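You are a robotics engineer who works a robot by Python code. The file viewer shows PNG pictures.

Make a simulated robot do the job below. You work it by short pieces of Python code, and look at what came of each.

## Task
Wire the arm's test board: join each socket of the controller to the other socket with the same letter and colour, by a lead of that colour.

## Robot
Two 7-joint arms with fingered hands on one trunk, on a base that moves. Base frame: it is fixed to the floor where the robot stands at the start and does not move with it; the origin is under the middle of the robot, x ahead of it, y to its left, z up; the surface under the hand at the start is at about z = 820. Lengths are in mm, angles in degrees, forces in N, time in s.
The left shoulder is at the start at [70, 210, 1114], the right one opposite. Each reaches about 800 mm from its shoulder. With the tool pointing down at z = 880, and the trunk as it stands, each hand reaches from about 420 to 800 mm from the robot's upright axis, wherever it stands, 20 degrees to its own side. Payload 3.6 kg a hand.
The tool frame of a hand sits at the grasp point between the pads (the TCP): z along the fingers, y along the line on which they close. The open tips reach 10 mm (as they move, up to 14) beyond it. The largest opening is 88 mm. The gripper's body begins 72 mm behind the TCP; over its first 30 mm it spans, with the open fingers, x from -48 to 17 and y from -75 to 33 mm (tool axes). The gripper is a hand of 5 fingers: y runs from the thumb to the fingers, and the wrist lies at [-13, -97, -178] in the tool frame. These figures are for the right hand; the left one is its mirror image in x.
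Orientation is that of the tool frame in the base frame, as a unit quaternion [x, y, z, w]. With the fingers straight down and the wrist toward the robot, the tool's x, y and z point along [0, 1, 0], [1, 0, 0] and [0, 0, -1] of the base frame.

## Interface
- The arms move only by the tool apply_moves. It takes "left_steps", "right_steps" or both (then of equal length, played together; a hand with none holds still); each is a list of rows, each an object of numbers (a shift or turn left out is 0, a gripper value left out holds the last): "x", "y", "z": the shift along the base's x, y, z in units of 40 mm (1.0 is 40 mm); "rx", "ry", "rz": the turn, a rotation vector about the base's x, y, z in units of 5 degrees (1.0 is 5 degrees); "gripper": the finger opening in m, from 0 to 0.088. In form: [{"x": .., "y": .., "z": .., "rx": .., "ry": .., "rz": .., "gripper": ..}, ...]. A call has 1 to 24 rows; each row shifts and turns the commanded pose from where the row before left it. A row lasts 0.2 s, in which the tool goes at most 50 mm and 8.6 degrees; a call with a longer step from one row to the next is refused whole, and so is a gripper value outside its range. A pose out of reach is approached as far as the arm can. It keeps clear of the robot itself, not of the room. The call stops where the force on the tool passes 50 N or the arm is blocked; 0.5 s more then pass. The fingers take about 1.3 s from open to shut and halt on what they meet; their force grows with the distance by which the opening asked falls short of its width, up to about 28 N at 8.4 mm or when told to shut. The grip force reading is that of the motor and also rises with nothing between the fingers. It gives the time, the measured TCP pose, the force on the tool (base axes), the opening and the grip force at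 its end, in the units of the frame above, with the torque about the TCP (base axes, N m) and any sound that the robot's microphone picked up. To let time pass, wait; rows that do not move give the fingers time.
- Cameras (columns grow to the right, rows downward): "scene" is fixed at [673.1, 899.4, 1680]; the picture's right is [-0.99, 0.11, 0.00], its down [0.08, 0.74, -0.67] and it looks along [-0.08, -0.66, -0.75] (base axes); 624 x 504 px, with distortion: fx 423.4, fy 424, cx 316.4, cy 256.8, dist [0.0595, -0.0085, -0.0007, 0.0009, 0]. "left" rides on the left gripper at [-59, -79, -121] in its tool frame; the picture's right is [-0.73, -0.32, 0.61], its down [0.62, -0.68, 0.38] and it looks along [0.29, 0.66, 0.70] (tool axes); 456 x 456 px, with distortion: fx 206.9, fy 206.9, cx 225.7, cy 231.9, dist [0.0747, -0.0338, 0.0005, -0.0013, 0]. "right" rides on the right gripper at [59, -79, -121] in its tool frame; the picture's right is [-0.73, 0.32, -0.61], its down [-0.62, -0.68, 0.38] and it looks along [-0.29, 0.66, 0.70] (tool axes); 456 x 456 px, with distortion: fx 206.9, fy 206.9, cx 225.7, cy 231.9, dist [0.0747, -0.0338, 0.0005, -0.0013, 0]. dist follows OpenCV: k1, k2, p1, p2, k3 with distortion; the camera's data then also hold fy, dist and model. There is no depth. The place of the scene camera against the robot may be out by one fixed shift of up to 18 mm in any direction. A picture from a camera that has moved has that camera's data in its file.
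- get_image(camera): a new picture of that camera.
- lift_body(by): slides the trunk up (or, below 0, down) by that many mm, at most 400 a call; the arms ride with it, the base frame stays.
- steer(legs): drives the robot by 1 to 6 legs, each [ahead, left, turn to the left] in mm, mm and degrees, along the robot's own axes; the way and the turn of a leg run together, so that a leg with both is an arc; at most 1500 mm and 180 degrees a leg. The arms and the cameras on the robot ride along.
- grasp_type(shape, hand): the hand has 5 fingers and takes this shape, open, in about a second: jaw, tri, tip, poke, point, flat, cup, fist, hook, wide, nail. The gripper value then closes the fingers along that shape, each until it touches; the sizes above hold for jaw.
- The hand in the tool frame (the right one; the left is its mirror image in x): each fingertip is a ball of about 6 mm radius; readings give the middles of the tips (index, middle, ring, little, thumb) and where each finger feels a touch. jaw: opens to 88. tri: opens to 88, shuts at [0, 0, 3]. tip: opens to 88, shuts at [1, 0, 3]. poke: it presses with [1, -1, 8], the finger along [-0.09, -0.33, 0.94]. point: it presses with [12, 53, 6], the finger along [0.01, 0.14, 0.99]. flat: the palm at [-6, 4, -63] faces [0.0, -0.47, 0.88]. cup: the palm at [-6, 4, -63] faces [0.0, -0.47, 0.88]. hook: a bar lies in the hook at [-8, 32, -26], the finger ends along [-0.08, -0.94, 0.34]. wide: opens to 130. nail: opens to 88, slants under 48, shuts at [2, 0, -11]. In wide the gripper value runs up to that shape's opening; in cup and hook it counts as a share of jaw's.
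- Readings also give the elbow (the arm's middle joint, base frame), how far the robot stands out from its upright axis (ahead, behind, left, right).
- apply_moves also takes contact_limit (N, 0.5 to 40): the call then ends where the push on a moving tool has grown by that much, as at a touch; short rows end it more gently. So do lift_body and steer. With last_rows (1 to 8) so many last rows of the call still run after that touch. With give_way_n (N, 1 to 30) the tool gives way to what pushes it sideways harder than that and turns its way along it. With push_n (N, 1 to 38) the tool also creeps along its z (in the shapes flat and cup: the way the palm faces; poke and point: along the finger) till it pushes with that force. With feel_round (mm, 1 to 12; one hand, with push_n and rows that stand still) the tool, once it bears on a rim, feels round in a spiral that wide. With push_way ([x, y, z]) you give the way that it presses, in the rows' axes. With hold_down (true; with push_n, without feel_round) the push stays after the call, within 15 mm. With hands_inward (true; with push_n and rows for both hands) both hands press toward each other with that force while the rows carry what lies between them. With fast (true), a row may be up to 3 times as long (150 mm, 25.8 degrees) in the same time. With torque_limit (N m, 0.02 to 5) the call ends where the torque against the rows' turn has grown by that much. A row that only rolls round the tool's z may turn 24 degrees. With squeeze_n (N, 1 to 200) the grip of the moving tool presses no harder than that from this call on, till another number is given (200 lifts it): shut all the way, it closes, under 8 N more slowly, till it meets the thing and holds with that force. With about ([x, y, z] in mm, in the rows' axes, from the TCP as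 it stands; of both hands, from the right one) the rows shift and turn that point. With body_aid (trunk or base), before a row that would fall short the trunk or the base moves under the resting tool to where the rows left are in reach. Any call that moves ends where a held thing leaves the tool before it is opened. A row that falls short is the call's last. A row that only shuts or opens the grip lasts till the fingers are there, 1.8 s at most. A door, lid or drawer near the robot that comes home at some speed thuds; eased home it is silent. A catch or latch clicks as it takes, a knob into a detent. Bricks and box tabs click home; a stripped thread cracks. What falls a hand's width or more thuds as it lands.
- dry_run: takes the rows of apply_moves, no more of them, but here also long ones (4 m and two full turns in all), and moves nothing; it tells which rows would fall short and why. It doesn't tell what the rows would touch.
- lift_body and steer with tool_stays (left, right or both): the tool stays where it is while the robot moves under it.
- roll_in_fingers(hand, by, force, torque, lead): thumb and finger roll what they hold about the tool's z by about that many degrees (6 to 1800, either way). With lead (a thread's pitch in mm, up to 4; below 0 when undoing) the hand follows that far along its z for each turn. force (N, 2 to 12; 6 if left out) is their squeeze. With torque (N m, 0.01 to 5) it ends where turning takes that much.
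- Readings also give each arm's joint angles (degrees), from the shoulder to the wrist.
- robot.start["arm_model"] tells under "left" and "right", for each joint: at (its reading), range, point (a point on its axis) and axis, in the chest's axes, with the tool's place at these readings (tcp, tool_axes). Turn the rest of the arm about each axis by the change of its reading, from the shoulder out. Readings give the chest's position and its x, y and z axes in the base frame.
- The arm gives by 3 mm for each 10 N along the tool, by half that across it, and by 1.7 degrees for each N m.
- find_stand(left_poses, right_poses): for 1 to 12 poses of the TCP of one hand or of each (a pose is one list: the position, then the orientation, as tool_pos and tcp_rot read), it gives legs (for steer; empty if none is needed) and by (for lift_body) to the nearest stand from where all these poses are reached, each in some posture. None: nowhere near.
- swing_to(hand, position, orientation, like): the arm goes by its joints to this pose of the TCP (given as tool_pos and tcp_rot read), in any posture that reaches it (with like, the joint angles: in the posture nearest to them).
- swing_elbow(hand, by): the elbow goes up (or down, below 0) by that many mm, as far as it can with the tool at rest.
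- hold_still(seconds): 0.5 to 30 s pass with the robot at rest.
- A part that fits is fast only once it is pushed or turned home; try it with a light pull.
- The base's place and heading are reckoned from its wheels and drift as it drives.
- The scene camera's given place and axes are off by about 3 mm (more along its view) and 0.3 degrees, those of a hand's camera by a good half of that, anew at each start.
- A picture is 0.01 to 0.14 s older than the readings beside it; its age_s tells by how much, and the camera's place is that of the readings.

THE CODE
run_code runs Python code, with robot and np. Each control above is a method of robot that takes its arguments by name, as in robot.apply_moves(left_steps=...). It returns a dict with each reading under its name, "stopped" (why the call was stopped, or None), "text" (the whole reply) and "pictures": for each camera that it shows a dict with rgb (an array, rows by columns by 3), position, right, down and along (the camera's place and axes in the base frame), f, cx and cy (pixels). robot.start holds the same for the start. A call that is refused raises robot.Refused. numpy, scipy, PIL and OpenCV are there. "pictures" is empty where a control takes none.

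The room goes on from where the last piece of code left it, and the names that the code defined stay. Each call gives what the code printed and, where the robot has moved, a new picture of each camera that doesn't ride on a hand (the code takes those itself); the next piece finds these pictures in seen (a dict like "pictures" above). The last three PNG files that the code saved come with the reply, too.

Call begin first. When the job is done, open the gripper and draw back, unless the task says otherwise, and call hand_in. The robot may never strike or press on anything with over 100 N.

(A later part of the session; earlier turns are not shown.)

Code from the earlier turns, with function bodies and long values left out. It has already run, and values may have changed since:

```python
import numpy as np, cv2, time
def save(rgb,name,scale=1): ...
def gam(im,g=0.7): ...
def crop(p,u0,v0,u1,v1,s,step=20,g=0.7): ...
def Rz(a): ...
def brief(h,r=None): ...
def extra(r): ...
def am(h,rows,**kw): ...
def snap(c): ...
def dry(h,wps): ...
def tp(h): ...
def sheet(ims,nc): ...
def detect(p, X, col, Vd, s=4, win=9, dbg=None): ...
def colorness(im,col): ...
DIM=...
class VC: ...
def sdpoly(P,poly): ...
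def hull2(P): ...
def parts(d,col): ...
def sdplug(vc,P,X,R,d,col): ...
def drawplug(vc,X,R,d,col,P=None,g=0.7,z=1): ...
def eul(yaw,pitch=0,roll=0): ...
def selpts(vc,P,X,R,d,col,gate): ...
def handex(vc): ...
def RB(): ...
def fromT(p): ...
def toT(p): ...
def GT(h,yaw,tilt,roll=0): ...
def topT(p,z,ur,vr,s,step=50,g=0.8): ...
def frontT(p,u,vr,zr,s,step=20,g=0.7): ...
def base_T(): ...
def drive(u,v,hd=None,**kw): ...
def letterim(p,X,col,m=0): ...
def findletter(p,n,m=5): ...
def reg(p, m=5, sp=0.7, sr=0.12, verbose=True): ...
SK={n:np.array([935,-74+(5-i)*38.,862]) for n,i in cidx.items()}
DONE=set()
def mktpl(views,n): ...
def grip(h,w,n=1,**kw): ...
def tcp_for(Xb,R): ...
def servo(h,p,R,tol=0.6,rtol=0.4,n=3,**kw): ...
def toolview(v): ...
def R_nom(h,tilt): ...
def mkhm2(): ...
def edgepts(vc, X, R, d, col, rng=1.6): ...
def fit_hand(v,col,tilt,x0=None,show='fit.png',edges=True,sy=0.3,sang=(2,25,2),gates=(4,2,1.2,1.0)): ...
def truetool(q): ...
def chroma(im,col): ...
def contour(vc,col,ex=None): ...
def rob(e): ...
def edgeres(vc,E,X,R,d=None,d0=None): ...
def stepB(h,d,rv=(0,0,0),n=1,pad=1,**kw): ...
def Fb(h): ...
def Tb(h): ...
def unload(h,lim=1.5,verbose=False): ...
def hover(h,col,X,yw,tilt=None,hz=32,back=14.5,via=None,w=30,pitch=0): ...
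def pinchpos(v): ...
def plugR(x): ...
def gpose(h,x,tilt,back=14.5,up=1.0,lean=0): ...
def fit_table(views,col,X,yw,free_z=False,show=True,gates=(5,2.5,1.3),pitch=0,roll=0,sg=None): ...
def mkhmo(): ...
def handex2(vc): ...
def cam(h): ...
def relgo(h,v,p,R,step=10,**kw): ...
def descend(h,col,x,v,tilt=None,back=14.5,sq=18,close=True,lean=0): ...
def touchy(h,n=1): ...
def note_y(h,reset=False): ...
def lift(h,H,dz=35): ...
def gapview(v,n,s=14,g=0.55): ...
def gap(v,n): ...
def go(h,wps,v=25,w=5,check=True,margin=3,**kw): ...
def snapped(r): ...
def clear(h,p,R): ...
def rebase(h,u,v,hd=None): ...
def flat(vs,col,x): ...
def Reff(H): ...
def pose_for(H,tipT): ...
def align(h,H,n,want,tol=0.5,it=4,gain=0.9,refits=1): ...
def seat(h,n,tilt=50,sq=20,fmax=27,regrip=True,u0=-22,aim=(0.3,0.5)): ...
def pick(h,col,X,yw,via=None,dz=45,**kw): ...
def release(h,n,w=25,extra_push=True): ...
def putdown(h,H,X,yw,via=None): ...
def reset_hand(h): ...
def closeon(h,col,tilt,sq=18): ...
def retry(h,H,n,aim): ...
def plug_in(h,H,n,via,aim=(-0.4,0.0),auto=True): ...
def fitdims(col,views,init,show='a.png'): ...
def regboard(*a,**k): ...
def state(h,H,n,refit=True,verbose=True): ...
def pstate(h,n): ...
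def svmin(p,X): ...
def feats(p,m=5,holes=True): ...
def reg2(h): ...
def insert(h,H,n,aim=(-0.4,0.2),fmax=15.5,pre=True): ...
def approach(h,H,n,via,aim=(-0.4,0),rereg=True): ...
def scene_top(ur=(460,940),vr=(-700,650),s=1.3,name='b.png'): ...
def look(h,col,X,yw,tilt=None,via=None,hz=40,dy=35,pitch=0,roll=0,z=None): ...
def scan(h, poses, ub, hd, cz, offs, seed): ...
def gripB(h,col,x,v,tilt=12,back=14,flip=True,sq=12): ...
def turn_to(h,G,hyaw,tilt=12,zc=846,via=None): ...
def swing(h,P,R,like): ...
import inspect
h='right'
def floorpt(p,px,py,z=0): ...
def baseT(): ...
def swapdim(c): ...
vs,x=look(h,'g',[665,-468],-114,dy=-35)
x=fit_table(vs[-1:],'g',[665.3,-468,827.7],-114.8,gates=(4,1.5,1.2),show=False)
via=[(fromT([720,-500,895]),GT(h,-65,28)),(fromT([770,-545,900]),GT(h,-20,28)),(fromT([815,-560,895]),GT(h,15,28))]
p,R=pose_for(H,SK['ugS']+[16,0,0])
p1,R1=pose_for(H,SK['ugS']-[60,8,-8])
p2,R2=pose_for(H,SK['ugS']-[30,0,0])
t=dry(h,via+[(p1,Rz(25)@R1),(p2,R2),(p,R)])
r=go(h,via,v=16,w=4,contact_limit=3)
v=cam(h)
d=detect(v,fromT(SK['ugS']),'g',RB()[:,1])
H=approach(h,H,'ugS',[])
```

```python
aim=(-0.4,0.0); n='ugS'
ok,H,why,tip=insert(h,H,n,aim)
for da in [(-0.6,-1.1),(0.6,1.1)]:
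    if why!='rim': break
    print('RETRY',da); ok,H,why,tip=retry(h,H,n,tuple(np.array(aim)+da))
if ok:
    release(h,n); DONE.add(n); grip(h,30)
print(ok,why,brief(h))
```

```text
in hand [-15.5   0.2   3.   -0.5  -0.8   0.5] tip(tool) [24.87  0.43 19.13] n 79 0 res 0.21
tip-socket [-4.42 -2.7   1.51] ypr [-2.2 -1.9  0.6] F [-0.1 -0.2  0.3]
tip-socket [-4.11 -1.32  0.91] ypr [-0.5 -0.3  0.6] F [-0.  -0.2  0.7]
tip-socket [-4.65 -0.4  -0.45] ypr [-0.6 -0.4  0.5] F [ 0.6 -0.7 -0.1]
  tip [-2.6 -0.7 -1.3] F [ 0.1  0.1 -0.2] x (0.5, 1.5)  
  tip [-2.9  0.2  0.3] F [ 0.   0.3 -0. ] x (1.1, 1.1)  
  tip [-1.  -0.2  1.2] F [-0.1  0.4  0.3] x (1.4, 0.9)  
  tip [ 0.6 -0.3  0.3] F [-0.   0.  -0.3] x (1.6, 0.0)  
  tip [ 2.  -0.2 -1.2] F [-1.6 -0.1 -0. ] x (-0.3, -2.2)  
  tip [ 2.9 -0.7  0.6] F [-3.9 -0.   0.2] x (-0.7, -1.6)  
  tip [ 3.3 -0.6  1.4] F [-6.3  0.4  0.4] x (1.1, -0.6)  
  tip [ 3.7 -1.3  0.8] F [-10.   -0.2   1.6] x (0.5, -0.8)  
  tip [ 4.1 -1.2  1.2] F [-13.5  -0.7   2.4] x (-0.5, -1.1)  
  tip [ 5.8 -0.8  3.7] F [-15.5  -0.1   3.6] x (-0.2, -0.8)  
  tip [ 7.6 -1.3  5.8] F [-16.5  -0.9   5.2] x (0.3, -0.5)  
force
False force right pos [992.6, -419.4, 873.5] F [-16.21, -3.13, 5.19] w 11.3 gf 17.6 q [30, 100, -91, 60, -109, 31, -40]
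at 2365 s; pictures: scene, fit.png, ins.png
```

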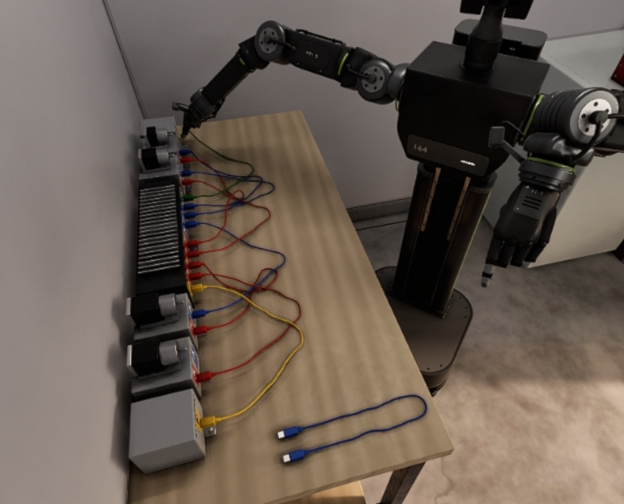

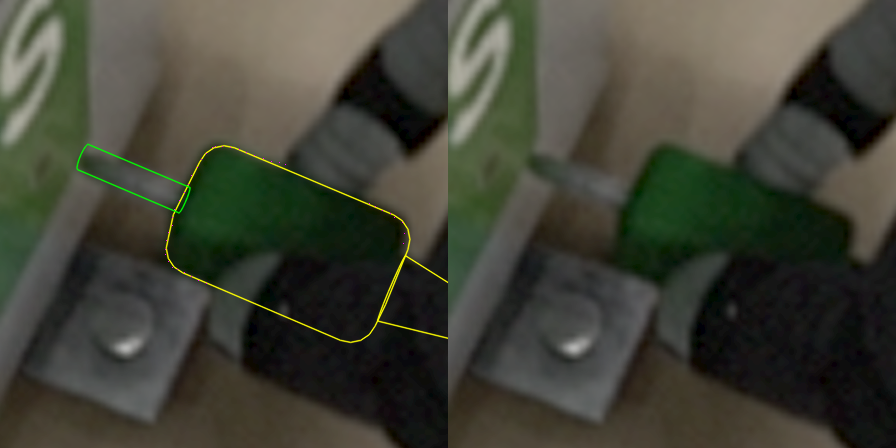

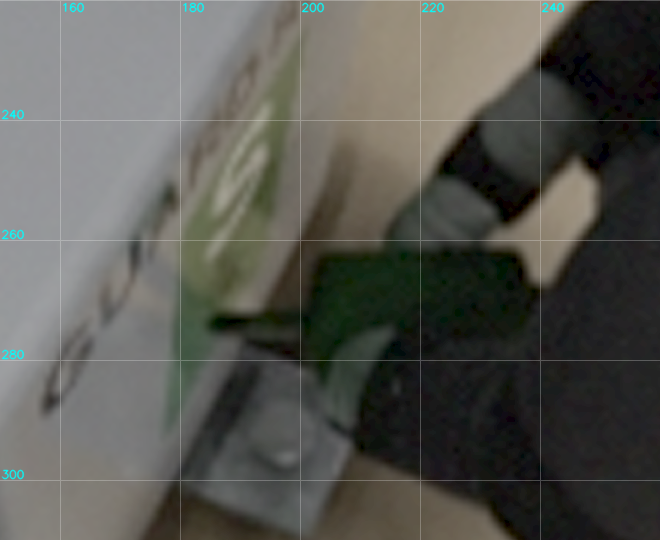

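```python
for i in range(4):
    r=stepB(h,[-3.5,0,0],n=2,pad=1); print(Fb(h),r['right_finger_force'],extra(r))
r=stepB(h,[-14,0,0],n=3,pad=2); print(brief(h),extra(r))
v=cam(h); save(crop(v,140,210,260,320,7,g=0.55),'a.png')
H2=fit_hand(v,'g',28,x0=np.array([-15,0.2,3,0,20,0.]))
```

```text
[-0.7 -0.1  0.1] 18.2 ['right_touch: [[-1.3, 8.5, 4.8], -, -, -, [-0.4, -6.2, 2.2]]']
[ 0.5  0.2 -0.1] 17.7 ['right_touch: [[0.1, 8.8, 4.2], -, -, -, [0.7, -7.2, 2.2]]']
[ 0.2 -0.4 -0.8] 18.4 ['right_touch: [[-0.4, 9.5, 3.2], -, -, -, [2.2, -6.6, 3.3]]']
[0.3 0.2 0.3] 17.9 ['right_touch: [[0.2, 9.3, 3.8], -, -, -, [1.5, -6.0, 3.1]]']
right pos [972.0, -421.2, 867.0] F [-0.25, 0.09, -0.24] w 7.9 gf 18.4 q [28, 104, -94, 68, -117, 29, -28] ['right_touch: [[0.0, 8.6, 4.5], -, -, -, [1.4, -6.0, 2.5]]']
in hand [-11.4   0.3   3.5  -0.3  66.2   0.4] tip(tool) [-5.33  0.28 28.05] n 24 0 res 0.33
at 2372 s; pictures: scene, a.png, fit.png
```

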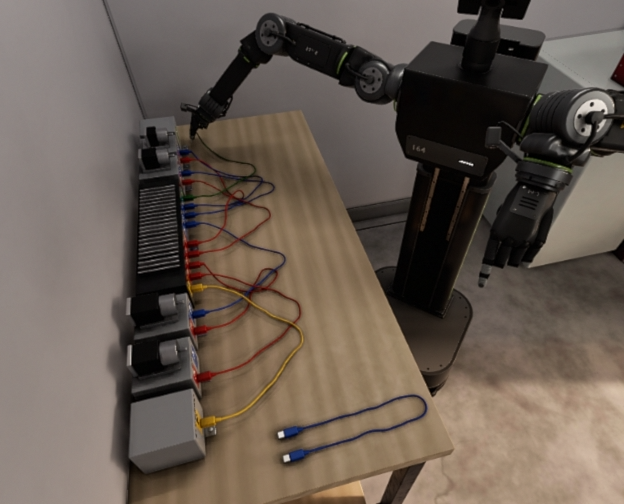

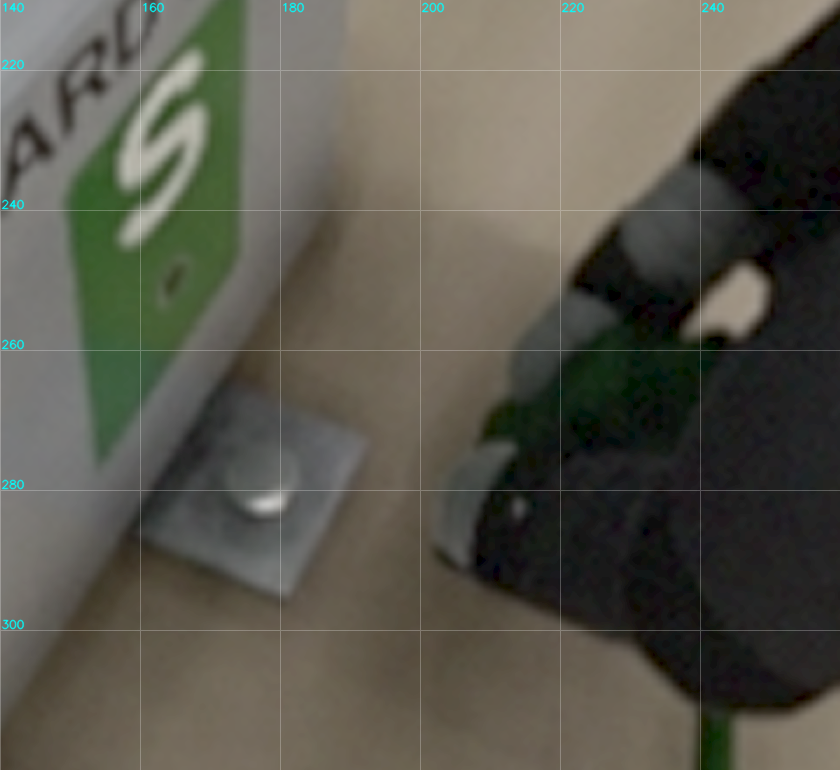

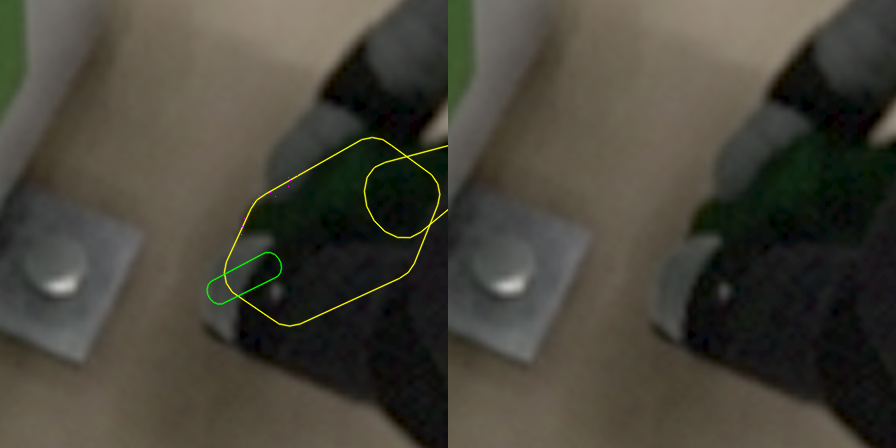

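```python
r=go(h,[(fromT([850,-555,880]),GT(h,-5,28)),(fromT([780,-555,872]),GT(h,-40,28))],v=14,w=4,contact_limit=3); print(r['stopped'],brief(h))
r=grip(h,0,2,squeeze_n=8); print(brief(h),extra(r))
a=crop(cam(h),170,220,270,320,4,g=0.55)
r=stepB(h,[0,0,-24],n=10,pad=1,contact_limit=1.5); print(tp(h),Fb(h),r['stopped'],extra(r))
b=crop(cam(h),170,220,270,320,4,g=0.55)
s=snap('scene'); c=cv2.resize(crop(s,200,100,260,160,6),(400,400))
save(np.hstack([a,b,c]),'a.png')
```

```text
['right_touch: [[-0.2, 8.9, 4.3], -, -, -, [1.2, -5.9, 2.8]]']
None right pos [861.5, -437.8, 871.5] F [0.8, 0.4, 0.3] w 7.9 gf 17.6 q [28, 110, -91, 83, -104, 58, -4]
right pos [861.5, -437.8, 871.5] F [-0.17, -0.15, -0.19] w 9.0 gf 8.7 q [28, 110, -91, 83, -104, 58, -4] ['right_touch: [[1.2, 8.9, 2.6], -, -, -, [1.6, -5.6, 2.7]]']
[ 780.6 -555.9  849.9] [-0.1 -0.5  0.4] None ['right_touch: [[0.7, 8.9, 2.3], -, -, -, [0.7, -6.1, 3.2]]']
at 2384 s; pictures: scene, a.png
```

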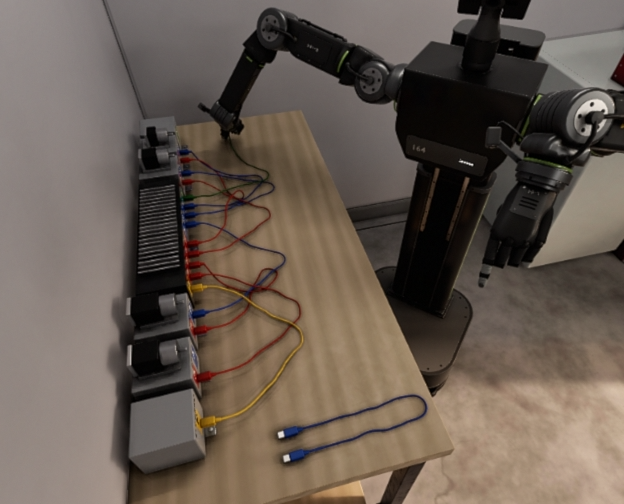

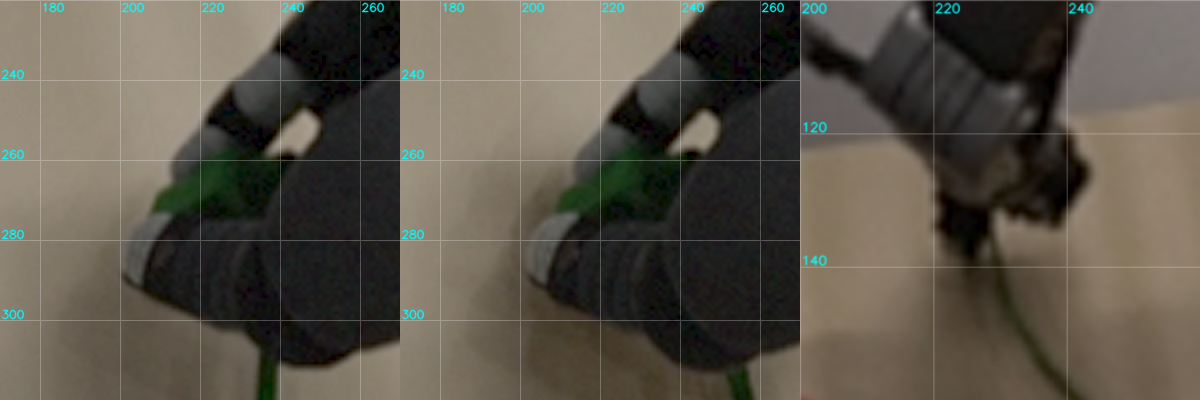

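```python
bk=np.array([-0.766,0.643,0]); ims=[]
for i in range(22):
    F=Fb(h); z=tp(h)[2]
    if z<833.8: break
    d=(bk*2.5 if F[2]>0.9 else bk*0.5)+np.array([0,0,-1.6 if F[2]<2.5 else (-0.3 if F[2]<4.5 else 0.5)])
    r=stepB(h,d,pad=2); print(tp(h),Fb(h),extra(r))
    if i%3==2: ims.append(crop(cam(h),170,220,270,320,3,g=0.55))
    if r['stopped']: print(r['stopped']); break
ims.append(crop(cam(h),170,220,270,320,3,g=0.55))
save(sheet(ims,4),'a.png')
```

```text
[ 779.9 -554.   847.3] [-0.3  0.1  1. ] ['right_touch: [[1.1, 8.8, 2.8], -, -, -, [0.9, -6.6, 1.7]]']
[ 776.7 -553.   847. ] [-0.8 -0.3  3.6] ['right_touch: [[0.4, 9.0, 3.1], -, -, -, [1.7, -6.0, 1.5]]']
[ 775.7 -550.9  846.3] [ 0.2 -0.1  2.5] ['right_touch: [[0.9, 9.6, 3.2], -, -, -, [1.0, -5.9, 1.2]]']
[ 773.9 -550.2  846.1] [-0.4 -1.3  2.4] ['right_touch: [[0.8, 8.9, 2.7], -, -, -, [1.0, -5.8, 2.2]]']
[ 771.4 -546.8  843.4] [-0.5 -0.2  2.1] ['right_touch: [[0.5, 9.3, 3.2], -, -, -, [1.4, -6.1, 1.7]]']
[ 769.  -547.1  840.9] [-0.1 -0.3  1.3] ['right_touch: [[1.0, 9.2, 3.5], -, -, -, [0.7, -5.6, 2.1]]']
[ 766.7 -544.7  840.1] [ 0.2 -0.9  0.9] ['right_touch: [[0.8, 8.8, 3.2], -, -, -, [1.2, -6.0, 1.9]]']
[ 766.3 -542.7  837.8] [-0.3 -0.2  1.6] ['right_touch: [[1.1, 9.6, 3.5], -, -, -, [0.8, -6.8, 2.5]]']
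[ 765.6 -542.9  837.6] [-0.  -0.8  1.8] ['right_touch: [[1.1, 9.0, 3.4], -, -, -, [1.6, -5.8, 2.3]]']
[ 765.  -540.   836.2] [ 0.5 -0.8  1.7] ['right_touch: [[0.9, 9.5, 3.3], -, -, -, [0.6, -6.4, 1.5]]']
[ 763.2 -538.3  832.9] [-0.3 -0.8  2. ] ['right_touch: [[1.1, 9.2, 3.9], -, -, -, [-0.5, -5.6, 1.9]]']
at 2397 s; pictures: scene, a.png
```

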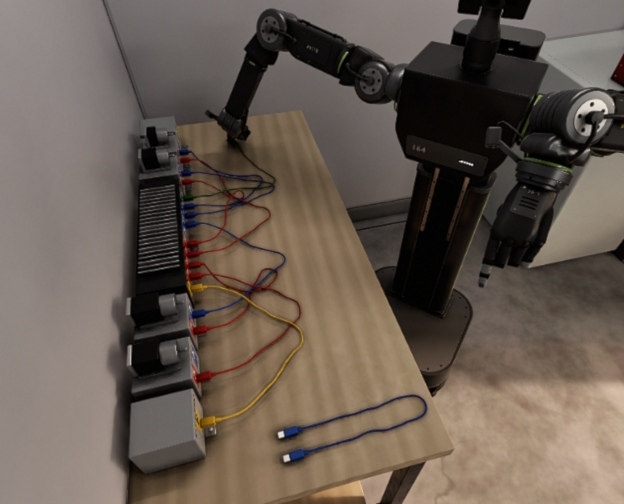

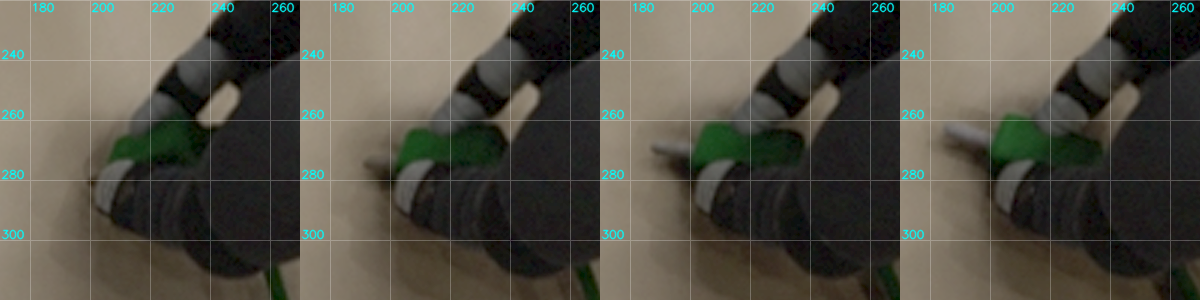

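```python
grip(h,28,1,squeeze_n=200); am(h,[{}]); stepB(h,[0,0,35],n=3)
reset_hand(h)
vs,x=look(h,'g',[774,-549],-45,dy=-35); print(x,brief(h))
for r0 in (-45,0,45,90):
    xx=fit_table(vs,'g',[x[0],x[1],828.],x[3],free_z=True,gates=(4,2,1.2),roll=r0,show=False)
save(np.hstack([crop(vs[0],130,255,200,325,8,g=0.8),crop(vs[1],135,255,215,325,8,g=0.8)]),'a.png')
```

```text
plug [ 772.6 -548.3  827.3  -38.7   -0.    -0. ] n [164] res 0.28
plug [ 772.5 -548.   827.1  -41.2    6.6   -8.6] n [155, 165] res 0.26
[ 772.47 -548.03  827.14  -41.2     6.61   -8.55] right pos [816.2, -405.0, 869.7] F [-0.27, 0.01, -0.5] w 29.1 gf 0.0 q [26, 113, -89, 96, -106, 63, 9]
plug [ 772.4 -548.3  827.8  -41.     3.   -37.8] n [154, 159] res 0.42
plug [ 772.5 -548.1  827.2  -41.2    6.1   -9. ] n [168, 158] res 0.26
plug [ 772.3 -548.   829.7  -40.5   -1.4   44.6] n [163, 161] res 0.43
plug [ 772.6 -547.4  828.7  -39.5    2.    94.3] n [175, 159] res 0.32
at 2410 s; pictures: scene, cam.png, tab.png, a.png
```

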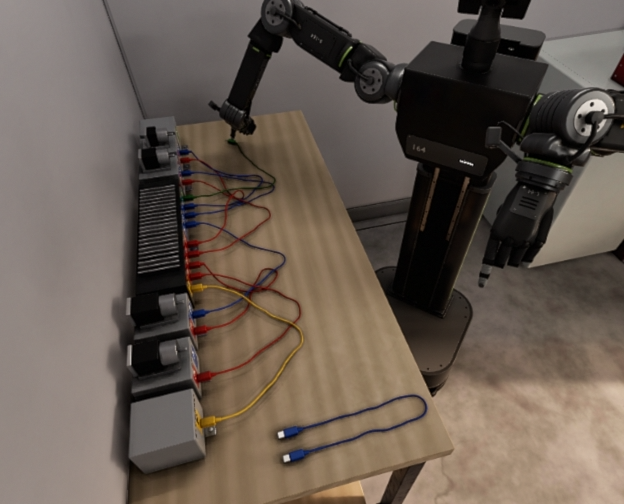

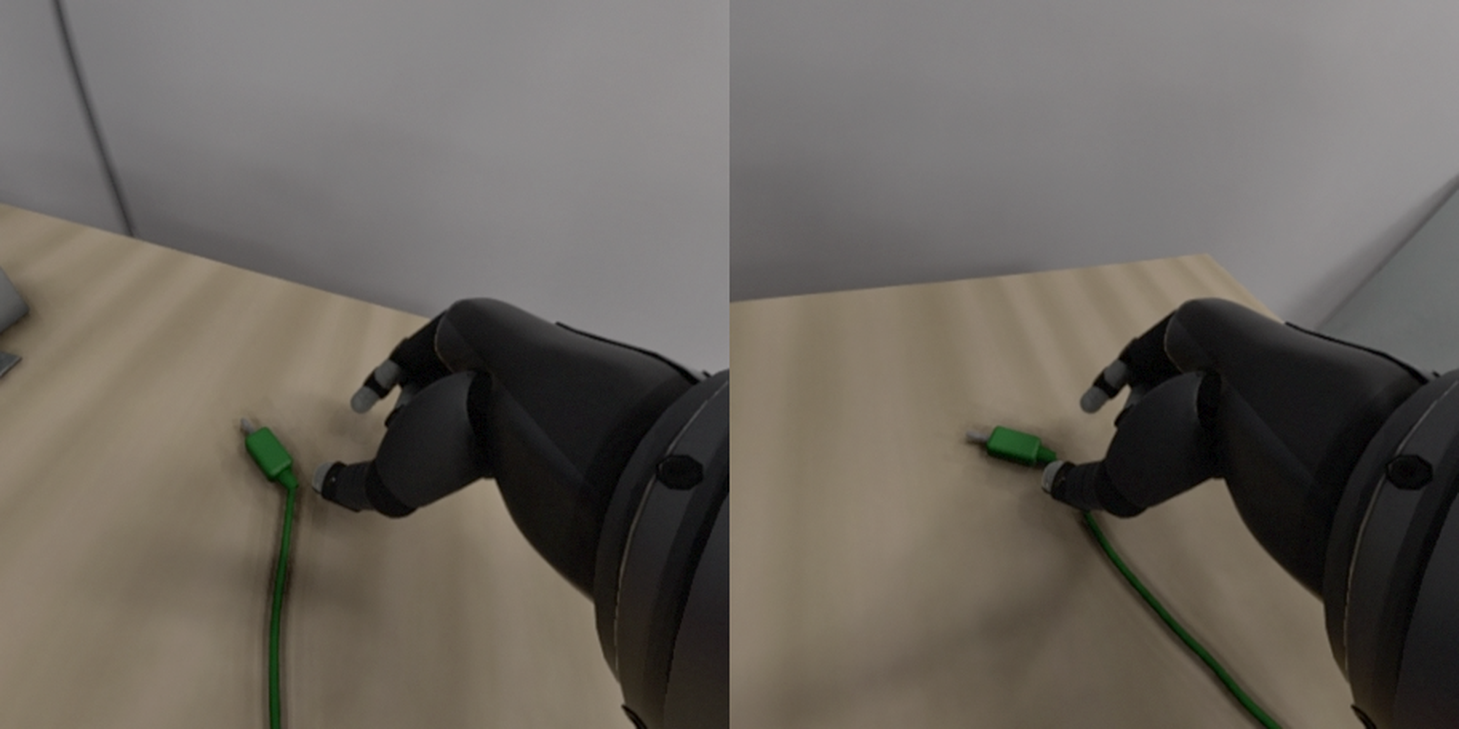

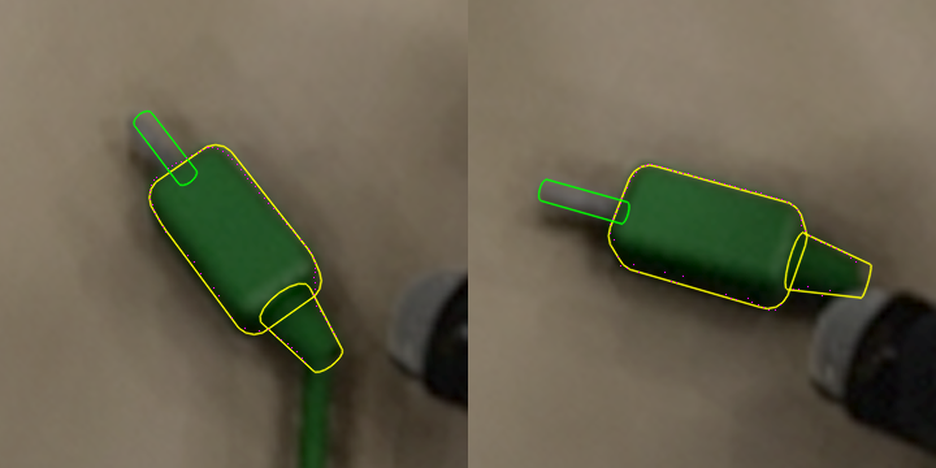

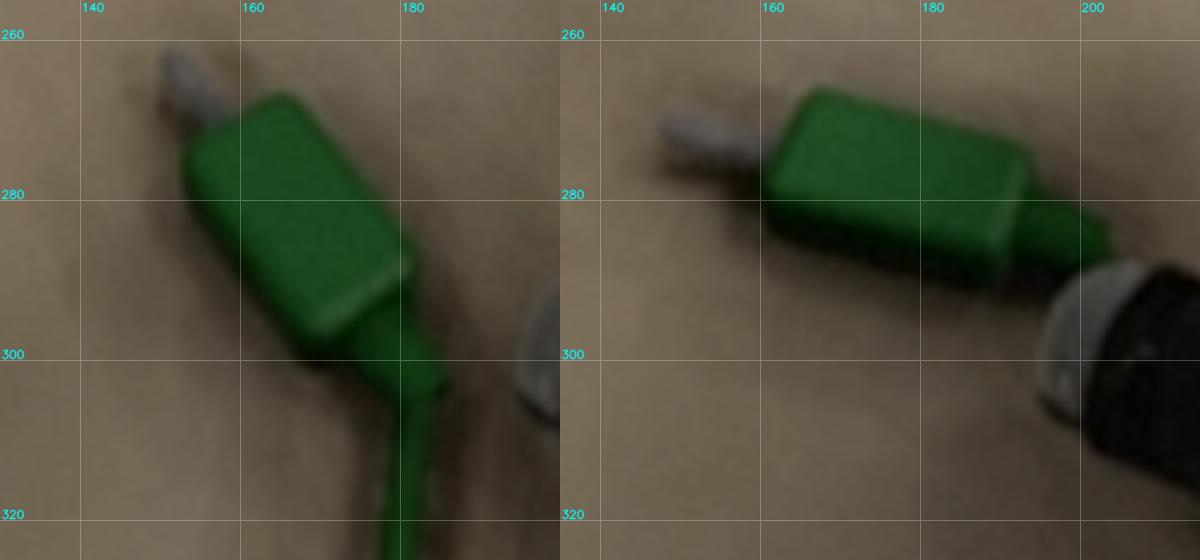

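```python
import io,contextlib,re
def score(d):
    old=dict(DIM['g']); DIM['g'].update(d); tot=0
    for vv in vs:
        f=io.StringIO()
        with contextlib.redirect_stdout(f): xx=fit_table([vv],'g',[772.6,-548.2,827.3],-38.7,gates=(3,2,1.5),show=False)
        tot+=float(re.search(r'res ([0-9.]+)',f.getvalue()).group(1))
    DIM['g'].update(old); return tot
best={k:DIM['g'][k] for k in ('L','W','H','rr')}; sb=score(best); print(best,sb)
for it in range(2):
    for k,st in (('L',.5),('W',.4),('H',.4),('rr',.5)):
        for sg in (-1,1):
            while True:
                c=dict(best); c[k]+=sg*st; s=score(c)
                if s<sb-0.004: best,sb=c,s
                else: break
    print(best,sb)
```

```text
{'L': 28, 'W': 15, 'H': 12.6, 'rr': 3.3} 0.51
{'L': 28, 'W': 14.6, 'H': 12.6, 'rr': 3.3} 0.49
{'L': 28, 'W': 14.6, 'H': 12.6, 'rr': 3.3} 0.49
at 2410 s; pictures: none, as the robot has not moved
```

```python
DIM['g']['W']=14.6
x=fit_table(vs[-1:],'g',[772.6,-548.2,827.0],-38.7,gates=(4,1.5,1.2),show=False)
H=descend(h,'g',x,vs[1])
H=lift(h,H,40)
print(brief(h))
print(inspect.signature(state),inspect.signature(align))
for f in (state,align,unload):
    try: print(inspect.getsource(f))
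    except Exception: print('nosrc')
```

```text
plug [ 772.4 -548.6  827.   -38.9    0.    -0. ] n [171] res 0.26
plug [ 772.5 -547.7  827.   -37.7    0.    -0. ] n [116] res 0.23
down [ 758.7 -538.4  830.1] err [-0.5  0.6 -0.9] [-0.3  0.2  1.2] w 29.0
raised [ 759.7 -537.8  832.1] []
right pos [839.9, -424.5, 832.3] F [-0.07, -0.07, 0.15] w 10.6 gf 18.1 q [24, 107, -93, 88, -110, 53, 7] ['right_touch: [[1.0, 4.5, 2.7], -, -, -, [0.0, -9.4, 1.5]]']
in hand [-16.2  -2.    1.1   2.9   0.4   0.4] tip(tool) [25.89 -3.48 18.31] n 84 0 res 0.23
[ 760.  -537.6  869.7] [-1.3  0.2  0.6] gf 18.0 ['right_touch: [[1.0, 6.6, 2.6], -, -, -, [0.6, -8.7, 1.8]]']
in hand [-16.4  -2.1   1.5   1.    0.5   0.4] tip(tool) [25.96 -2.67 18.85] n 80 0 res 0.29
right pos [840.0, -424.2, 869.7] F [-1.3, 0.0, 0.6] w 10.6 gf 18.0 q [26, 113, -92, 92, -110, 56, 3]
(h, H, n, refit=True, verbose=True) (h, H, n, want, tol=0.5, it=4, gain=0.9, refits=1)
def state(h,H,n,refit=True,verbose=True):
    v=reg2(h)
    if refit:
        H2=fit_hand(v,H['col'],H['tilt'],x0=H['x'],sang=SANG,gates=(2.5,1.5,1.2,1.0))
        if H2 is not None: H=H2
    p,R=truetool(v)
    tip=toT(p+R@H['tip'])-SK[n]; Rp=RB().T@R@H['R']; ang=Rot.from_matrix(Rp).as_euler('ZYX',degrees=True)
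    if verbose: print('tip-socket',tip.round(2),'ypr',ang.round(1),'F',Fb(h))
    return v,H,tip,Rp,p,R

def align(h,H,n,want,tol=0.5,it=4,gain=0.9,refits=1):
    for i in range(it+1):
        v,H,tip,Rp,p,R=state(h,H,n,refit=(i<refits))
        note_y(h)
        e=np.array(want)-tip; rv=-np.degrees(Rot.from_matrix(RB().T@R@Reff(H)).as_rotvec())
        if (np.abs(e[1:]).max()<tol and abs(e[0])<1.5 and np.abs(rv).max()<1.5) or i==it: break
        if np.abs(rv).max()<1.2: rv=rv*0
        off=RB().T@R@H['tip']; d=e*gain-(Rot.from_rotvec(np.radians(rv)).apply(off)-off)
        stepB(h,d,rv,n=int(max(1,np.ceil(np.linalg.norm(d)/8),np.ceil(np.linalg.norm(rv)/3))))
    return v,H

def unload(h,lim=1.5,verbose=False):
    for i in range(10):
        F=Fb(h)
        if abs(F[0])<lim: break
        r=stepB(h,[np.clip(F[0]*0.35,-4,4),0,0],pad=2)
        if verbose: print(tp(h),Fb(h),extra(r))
at 2426 s; pictures: scene, pre.png, fit.png
```

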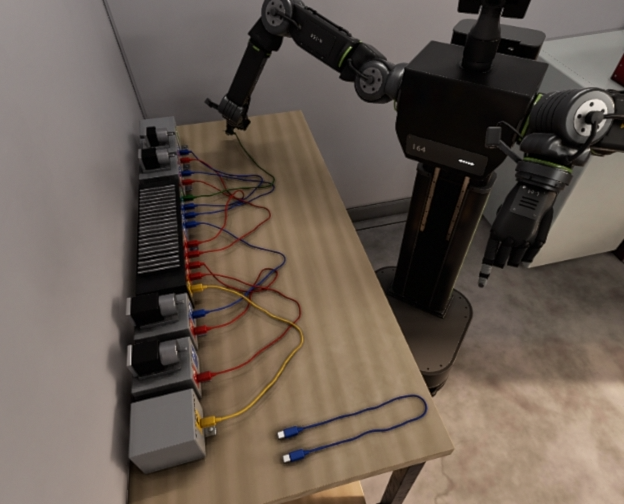

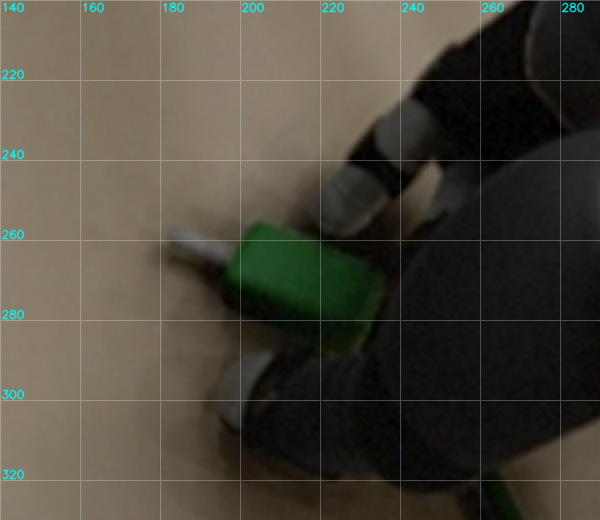

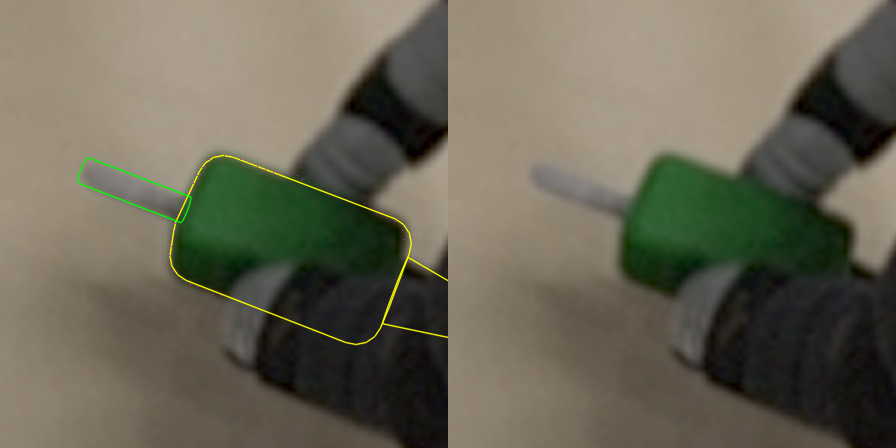

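```python
def enter(h,H,n,aim):
    v,H=align(h,H,n,[-4.0,*aim],tol=0.5,it=5,refits=6)
    ims=[crop(v,160,235,220,290,7,g=0.5)]
    res='open'
    for i in range(14):
        v,H2,tip,Rp,p,R=state(h,H,n,refit=True,verbose=False); F=Fb(h)
        if F[0]>-1.2: H=H2
        print('  tip',tip.round(1),'F',F)
        if tip[0]>5.0 and F[0]>-6.5: res='in'; break
        if F[0]<-4.5: res='rim'; break
        el=np.array(aim)-tip[1:]; d=np.array([1.3,0,0])
        if tip[0]<1 and F[0]>-1:
            d[1:]=np.clip(el*0.7,-1,1)*(np.abs(el)>0.35)
            if tip[0]>-2.5 and np.abs(el).max()>0.9: d[0]=0
        r=stepB(h,d,pad=2)
    ims.append(crop(v,160,235,220,290,7,g=0.5)); save(np.hstack(ims),'a.png')
    return res,H
H=approach(h,H,n,[(fromT([815,-560,890]),GT(h,15,28))])
v,_,tip,*_=state(h,H,n,refit=False,verbose=False); stepB(h,[-6-tip[0],0,0],n=3)
res,H=enter(h,H,n,(-0.3,0.0)); print(res)
```

```text
['right_touch: [[1.4, 6.1, 3.6], -, -, -, [0.7, -8.7, 2.1]]']
['right_touch: [[1.4, 5.0, 3.0], -, -, -, [1.2, -8.0, 1.6]]']
right pos [955.6, -426.2, 867.7] F [-0.5, 0.04, -0.33] w 10.0 gf 17.8 q [31, 106, -98, 72, -123, 29, -22]
board shift [-0.07 -0.06 -0.  ] n [2, 2] rms 0.08 view corr [[-0.2, 0.1, -0.0], [0.1, 0.0, 0.3]]
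in hand [-16.8  -2.    1.4   2.1  -0.    1. ] tip(tool) [26.45 -3.2  18.6 ] n 96 0 res 0.30
tip-socket [-28.67   0.59   1.58] ypr [ 2.3 -0.   1. ] F [-0.5  0.1 -0.3]
tip-socket [-15.35  -0.07   0.2 ] ypr [2.4 0.  1. ] F [0.2 0.1 0.4]
tip-socket [-12.73  -0.09   1.04] ypr [ 2.2 -0.1  1. ] F [-0.6 -0.2 -1.1]
in hand [-16.5  -2.    1.3   1.8  -0.1   0.3] tip(tool) [26.31 -2.93 18.37] n 83 0 res 0.30
tip-socket [-7.29 -2.02  0.14] ypr [ 1.9 -0.2  0.3] F [-0.5  0.1  0. ]
in hand [-16.6  -1.9   1.2   2.6   0.4   1. ] tip(tool) [26.27 -3.28 18.53] n 82 0 res 0.32
tip-socket [-4.24  0.22 -1.45] ypr [2.8 0.5 1. ] F [-0.2  0.5 -0.6]
in hand [-16.6  -1.8   1.4   2.3  -0.4   0.7] tip(tool) [26.39 -3.07 18.31] n 85 0 res 0.34
tip-socket [-3.92 -1.2   1.79] ypr [ 2.4 -0.5  0.7] F [ 0.1 -0.  -0.9]
in hand [-16.2  -1.8   1.3   4.8  -0.2   1.2] tip(tool) [25.88 -4.32 18.11] n 85 0 res 0.35
tip-socket [-3.4   1.53 -0.5 ] ypr [ 5.  -0.2  1.2] F [-0.1  0.7 -0.3]
in hand [-16.   -1.7   1.5   4.2  -0.3   1. ] tip(tool) [25.71 -3.95 18.16] n 84 0 res 0.31
tip-socket [-4.57  0.46  0.84] ypr [ 1.8 -0.4  1.4] F [-0.2  0.  -0.8]
in hand [-16.3  -1.7   1.7   3.6  -0.9   1.2] tip(tool) [26.05 -3.68 18.19] n 84 0 res 0.32
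tip-socket [-4.79 -1.2   0.51] ypr [ 1.1 -1.   1.7] F [ 0.7 -1.   0.3]
in hand [-16.3  -1.7   1.7   2.8   0.3   1.4] tip(tool) [25.81 -3.21 18.78] n 86 0 res 0.42
  tip [-4.7 -1.7 -0.1] F [ 0.7 -1.   0.3]
in hand [-16.3  -1.7   1.7   3.8  -0.5   1.4] tip(tool) [26.   -3.76 18.36] n 92 0 res 0.35
  tip [-2.9 -1.7 -0.5] F [ 0.4 -0.1 -0.2]
in hand [-16.9  -1.5   1.5   2.6  -1.9   1.2] tip(tool) [27.02 -2.89 17.95] n 87 0 res 0.35
  tip [-1.4  0.5  0.4] F [ 0.2 -0.   0.1]
in hand [-16.9  -1.6   1.6   1.9  -2.7   1.7] tip(tool) [27.25 -2.69 17.55] n 92 0 res 0.36
  tip [ 0.7 -1.9  0.3] F [-0.3 -0.  -0.3]
in hand [-16.4  -2.    1.9   2.6  -2.2   1.8] tip(tool) [26.44 -3.42 17.75] n 91 0 res 0.45
  tip [-0.2 -0.2  0.1] F [-0.5  0.2  0. ]
in hand [-16.1  -1.8   1.8   3.   -1.3   1.4] tip(tool) [26.02 -3.39 18.01] n 83 0 res 0.42
  tip [-0.2 -0.2 -0.4] F [-0.6 -0.2 -0.2]
in hand [-15.6  -1.7   1.6   4.1  -2.1   1.6] tip(tool) [25.8  -3.86 17.22] n 89 0 res 0.44
  tip [1.7 0.8 0.5] F [-0.5 -0.3 -0. ]
in hand [-16.1  -1.7   1.6   4.1  -2.7   1.6] tip(tool) [26.4  -3.88 17.19] n 90 0 res 0.50
  tip [2.4 1.2 0.8] F [-1.1 -0.2 -0. ]
in hand [-16.5  -1.5   1.6   2.    0.    1.5] tip(tool) [26.12 -2.62 18.63] n 74 0 res 0.48
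  tip [ 4.6  0.3 -0.6] F [-1.6  0.1  0.4]
in hand [-15.6  -1.4   1.5   2.8  -1.    1.2] tip(tool) [25.65 -2.91 17.7 ] n 68 0 res 0.42
  tip [4.3 0.5 0.1] F [-3.1 -0.1  0.4]
in hand [-15.3  -1.5   1.5   1.5  -0.5   1. ] tip(tool) [25.25 -2.3  17.74] n 65 0 res 0.51
  tip [ 4.1 -0.3 -0.1] F [-3.9 -0.2  0.6]
in hand [-16.5  -1.5   1.4   3.1  -0.8   1.6] tip(tool) [26.35 -3.21 18.11] n 91 0 res 0.42
  tip [6.6 0.1 0.7] F [-2.9 -0.6  0.5]
in
at 2467 s; pictures: scene, cam.png, fit.png, a.png
```

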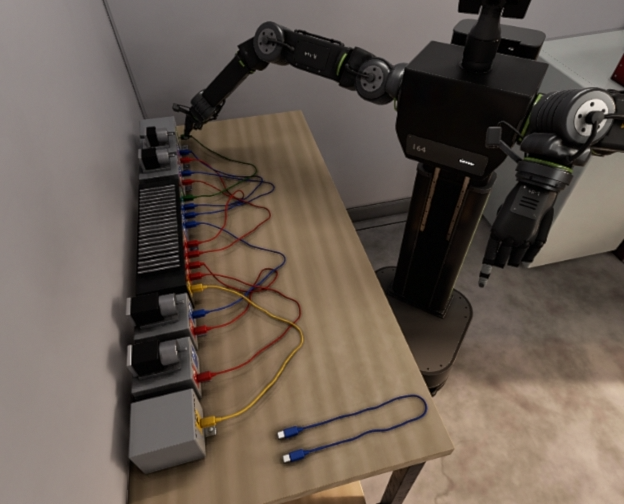

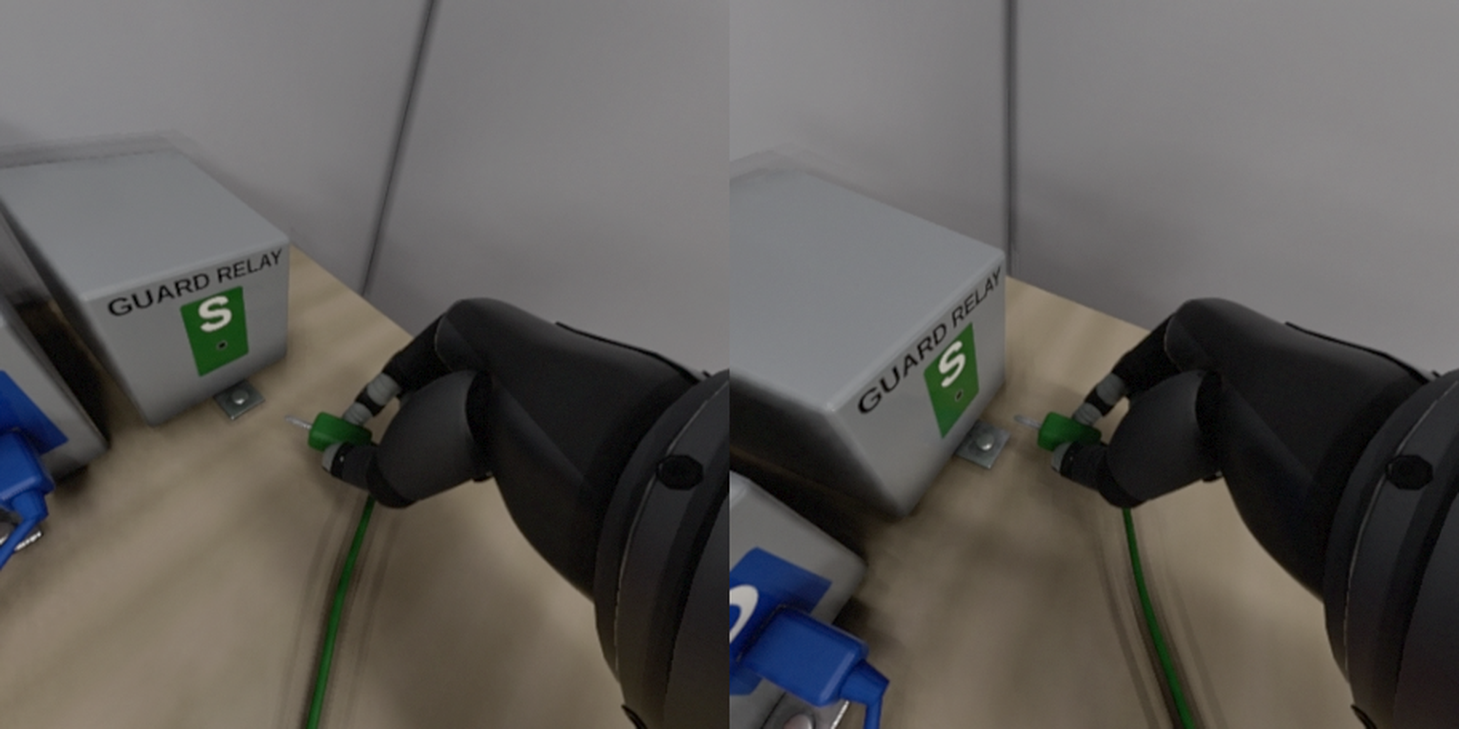

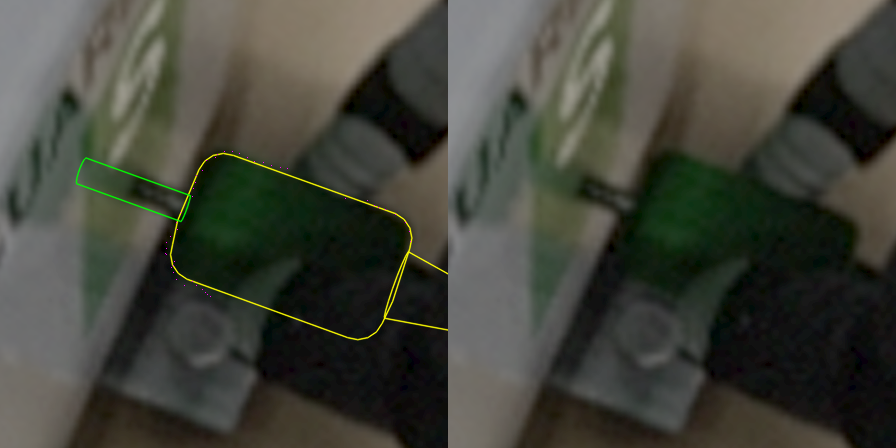

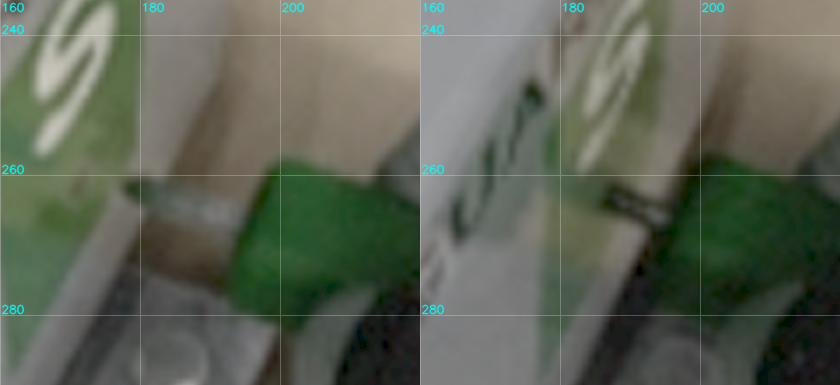

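```python
ok,H,why,tip=insert(h,H,n,(-0.3,0.0),pre=False)
if ok:
    release(h,n); DONE.add(n); grip(h,30)
print(ok,why,brief(h))
```

```text
tip [8.6 0.5 2.1] F [-4.6  0.4  0.4] x (0.5, -0.2)  
  tip [9.4 1.8 1.1] F [-7.  -0.6  0.7] x (1.7, -0.1)  
  tip [10.6  1.5  2.5] F [-8.9 -0.3  1.2] x (0.7, -1.5)  
  tip [12.5 -0.8  2.6] F [-11.1  -0.3   0.8] x (0.6, -1.9)  
  tip [14.6  1.3  1.4] F [-9.  -0.4  1.5] x (0.8, -0.3) SNAP 

final push [-15.8   0.6   0.6]
released; gap -0.9 []
True  right pos [980.3, -420.6, 888.3] F [-0.01, -0.26, -0.27] w 28.9 gf 0.0 q [31, 105, -91, 67, -112, 33, -34]
at 2484 s; pictures: scene, ins.png, rel.png
```

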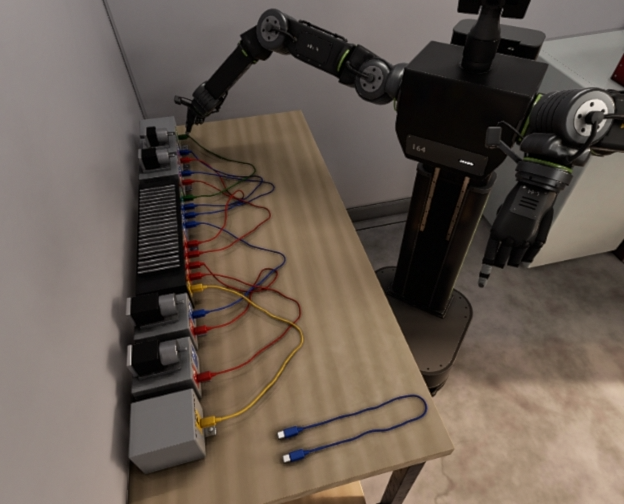

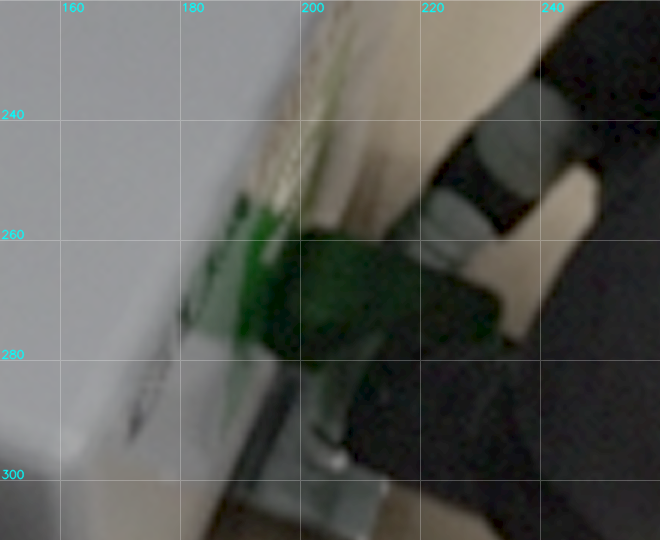

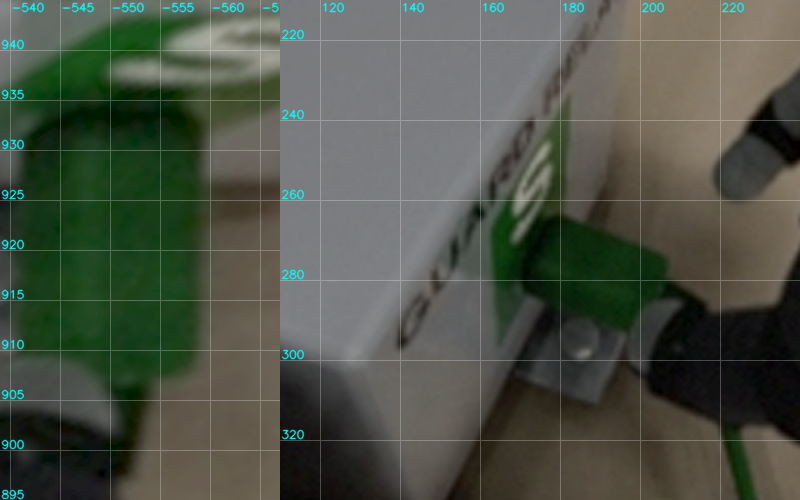

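```python
def inspect_plugs(names):
    out=[]
    for n in names:
        go(h,[(fromT([903,SK[n][1]+2,896]),GT(h,0,28))],v=16,contact_limit=3); am(h,[{},{}]); v=reg2(h)
        g=gap(v,n); print(n,'gap',g)
        a=topT(v,868.4,(895,945),(SK[n][1]-16,SK[n][1]+16),7,10); b=crop(v,150,250,230,320,5,g=0.55)
        im=np.hstack([cv2.resize(a,(224,350)),b]); im=np.ascontiguousarray(im); cv2.putText(im,n,(230,340),0,1,(255,255,0),2); out.append(im)
    return out
INS=inspect_plugs(['ugS','ubD','urD','ubC','urC'])
save(sheet(INS,3),'a.png')
```

```text
ugS gap 2.0
ubD gap -0.9
urD gap -0.4
ubC gap -0.9
urC gap -0.9
at 2505 s; pictures: scene, a.png
```

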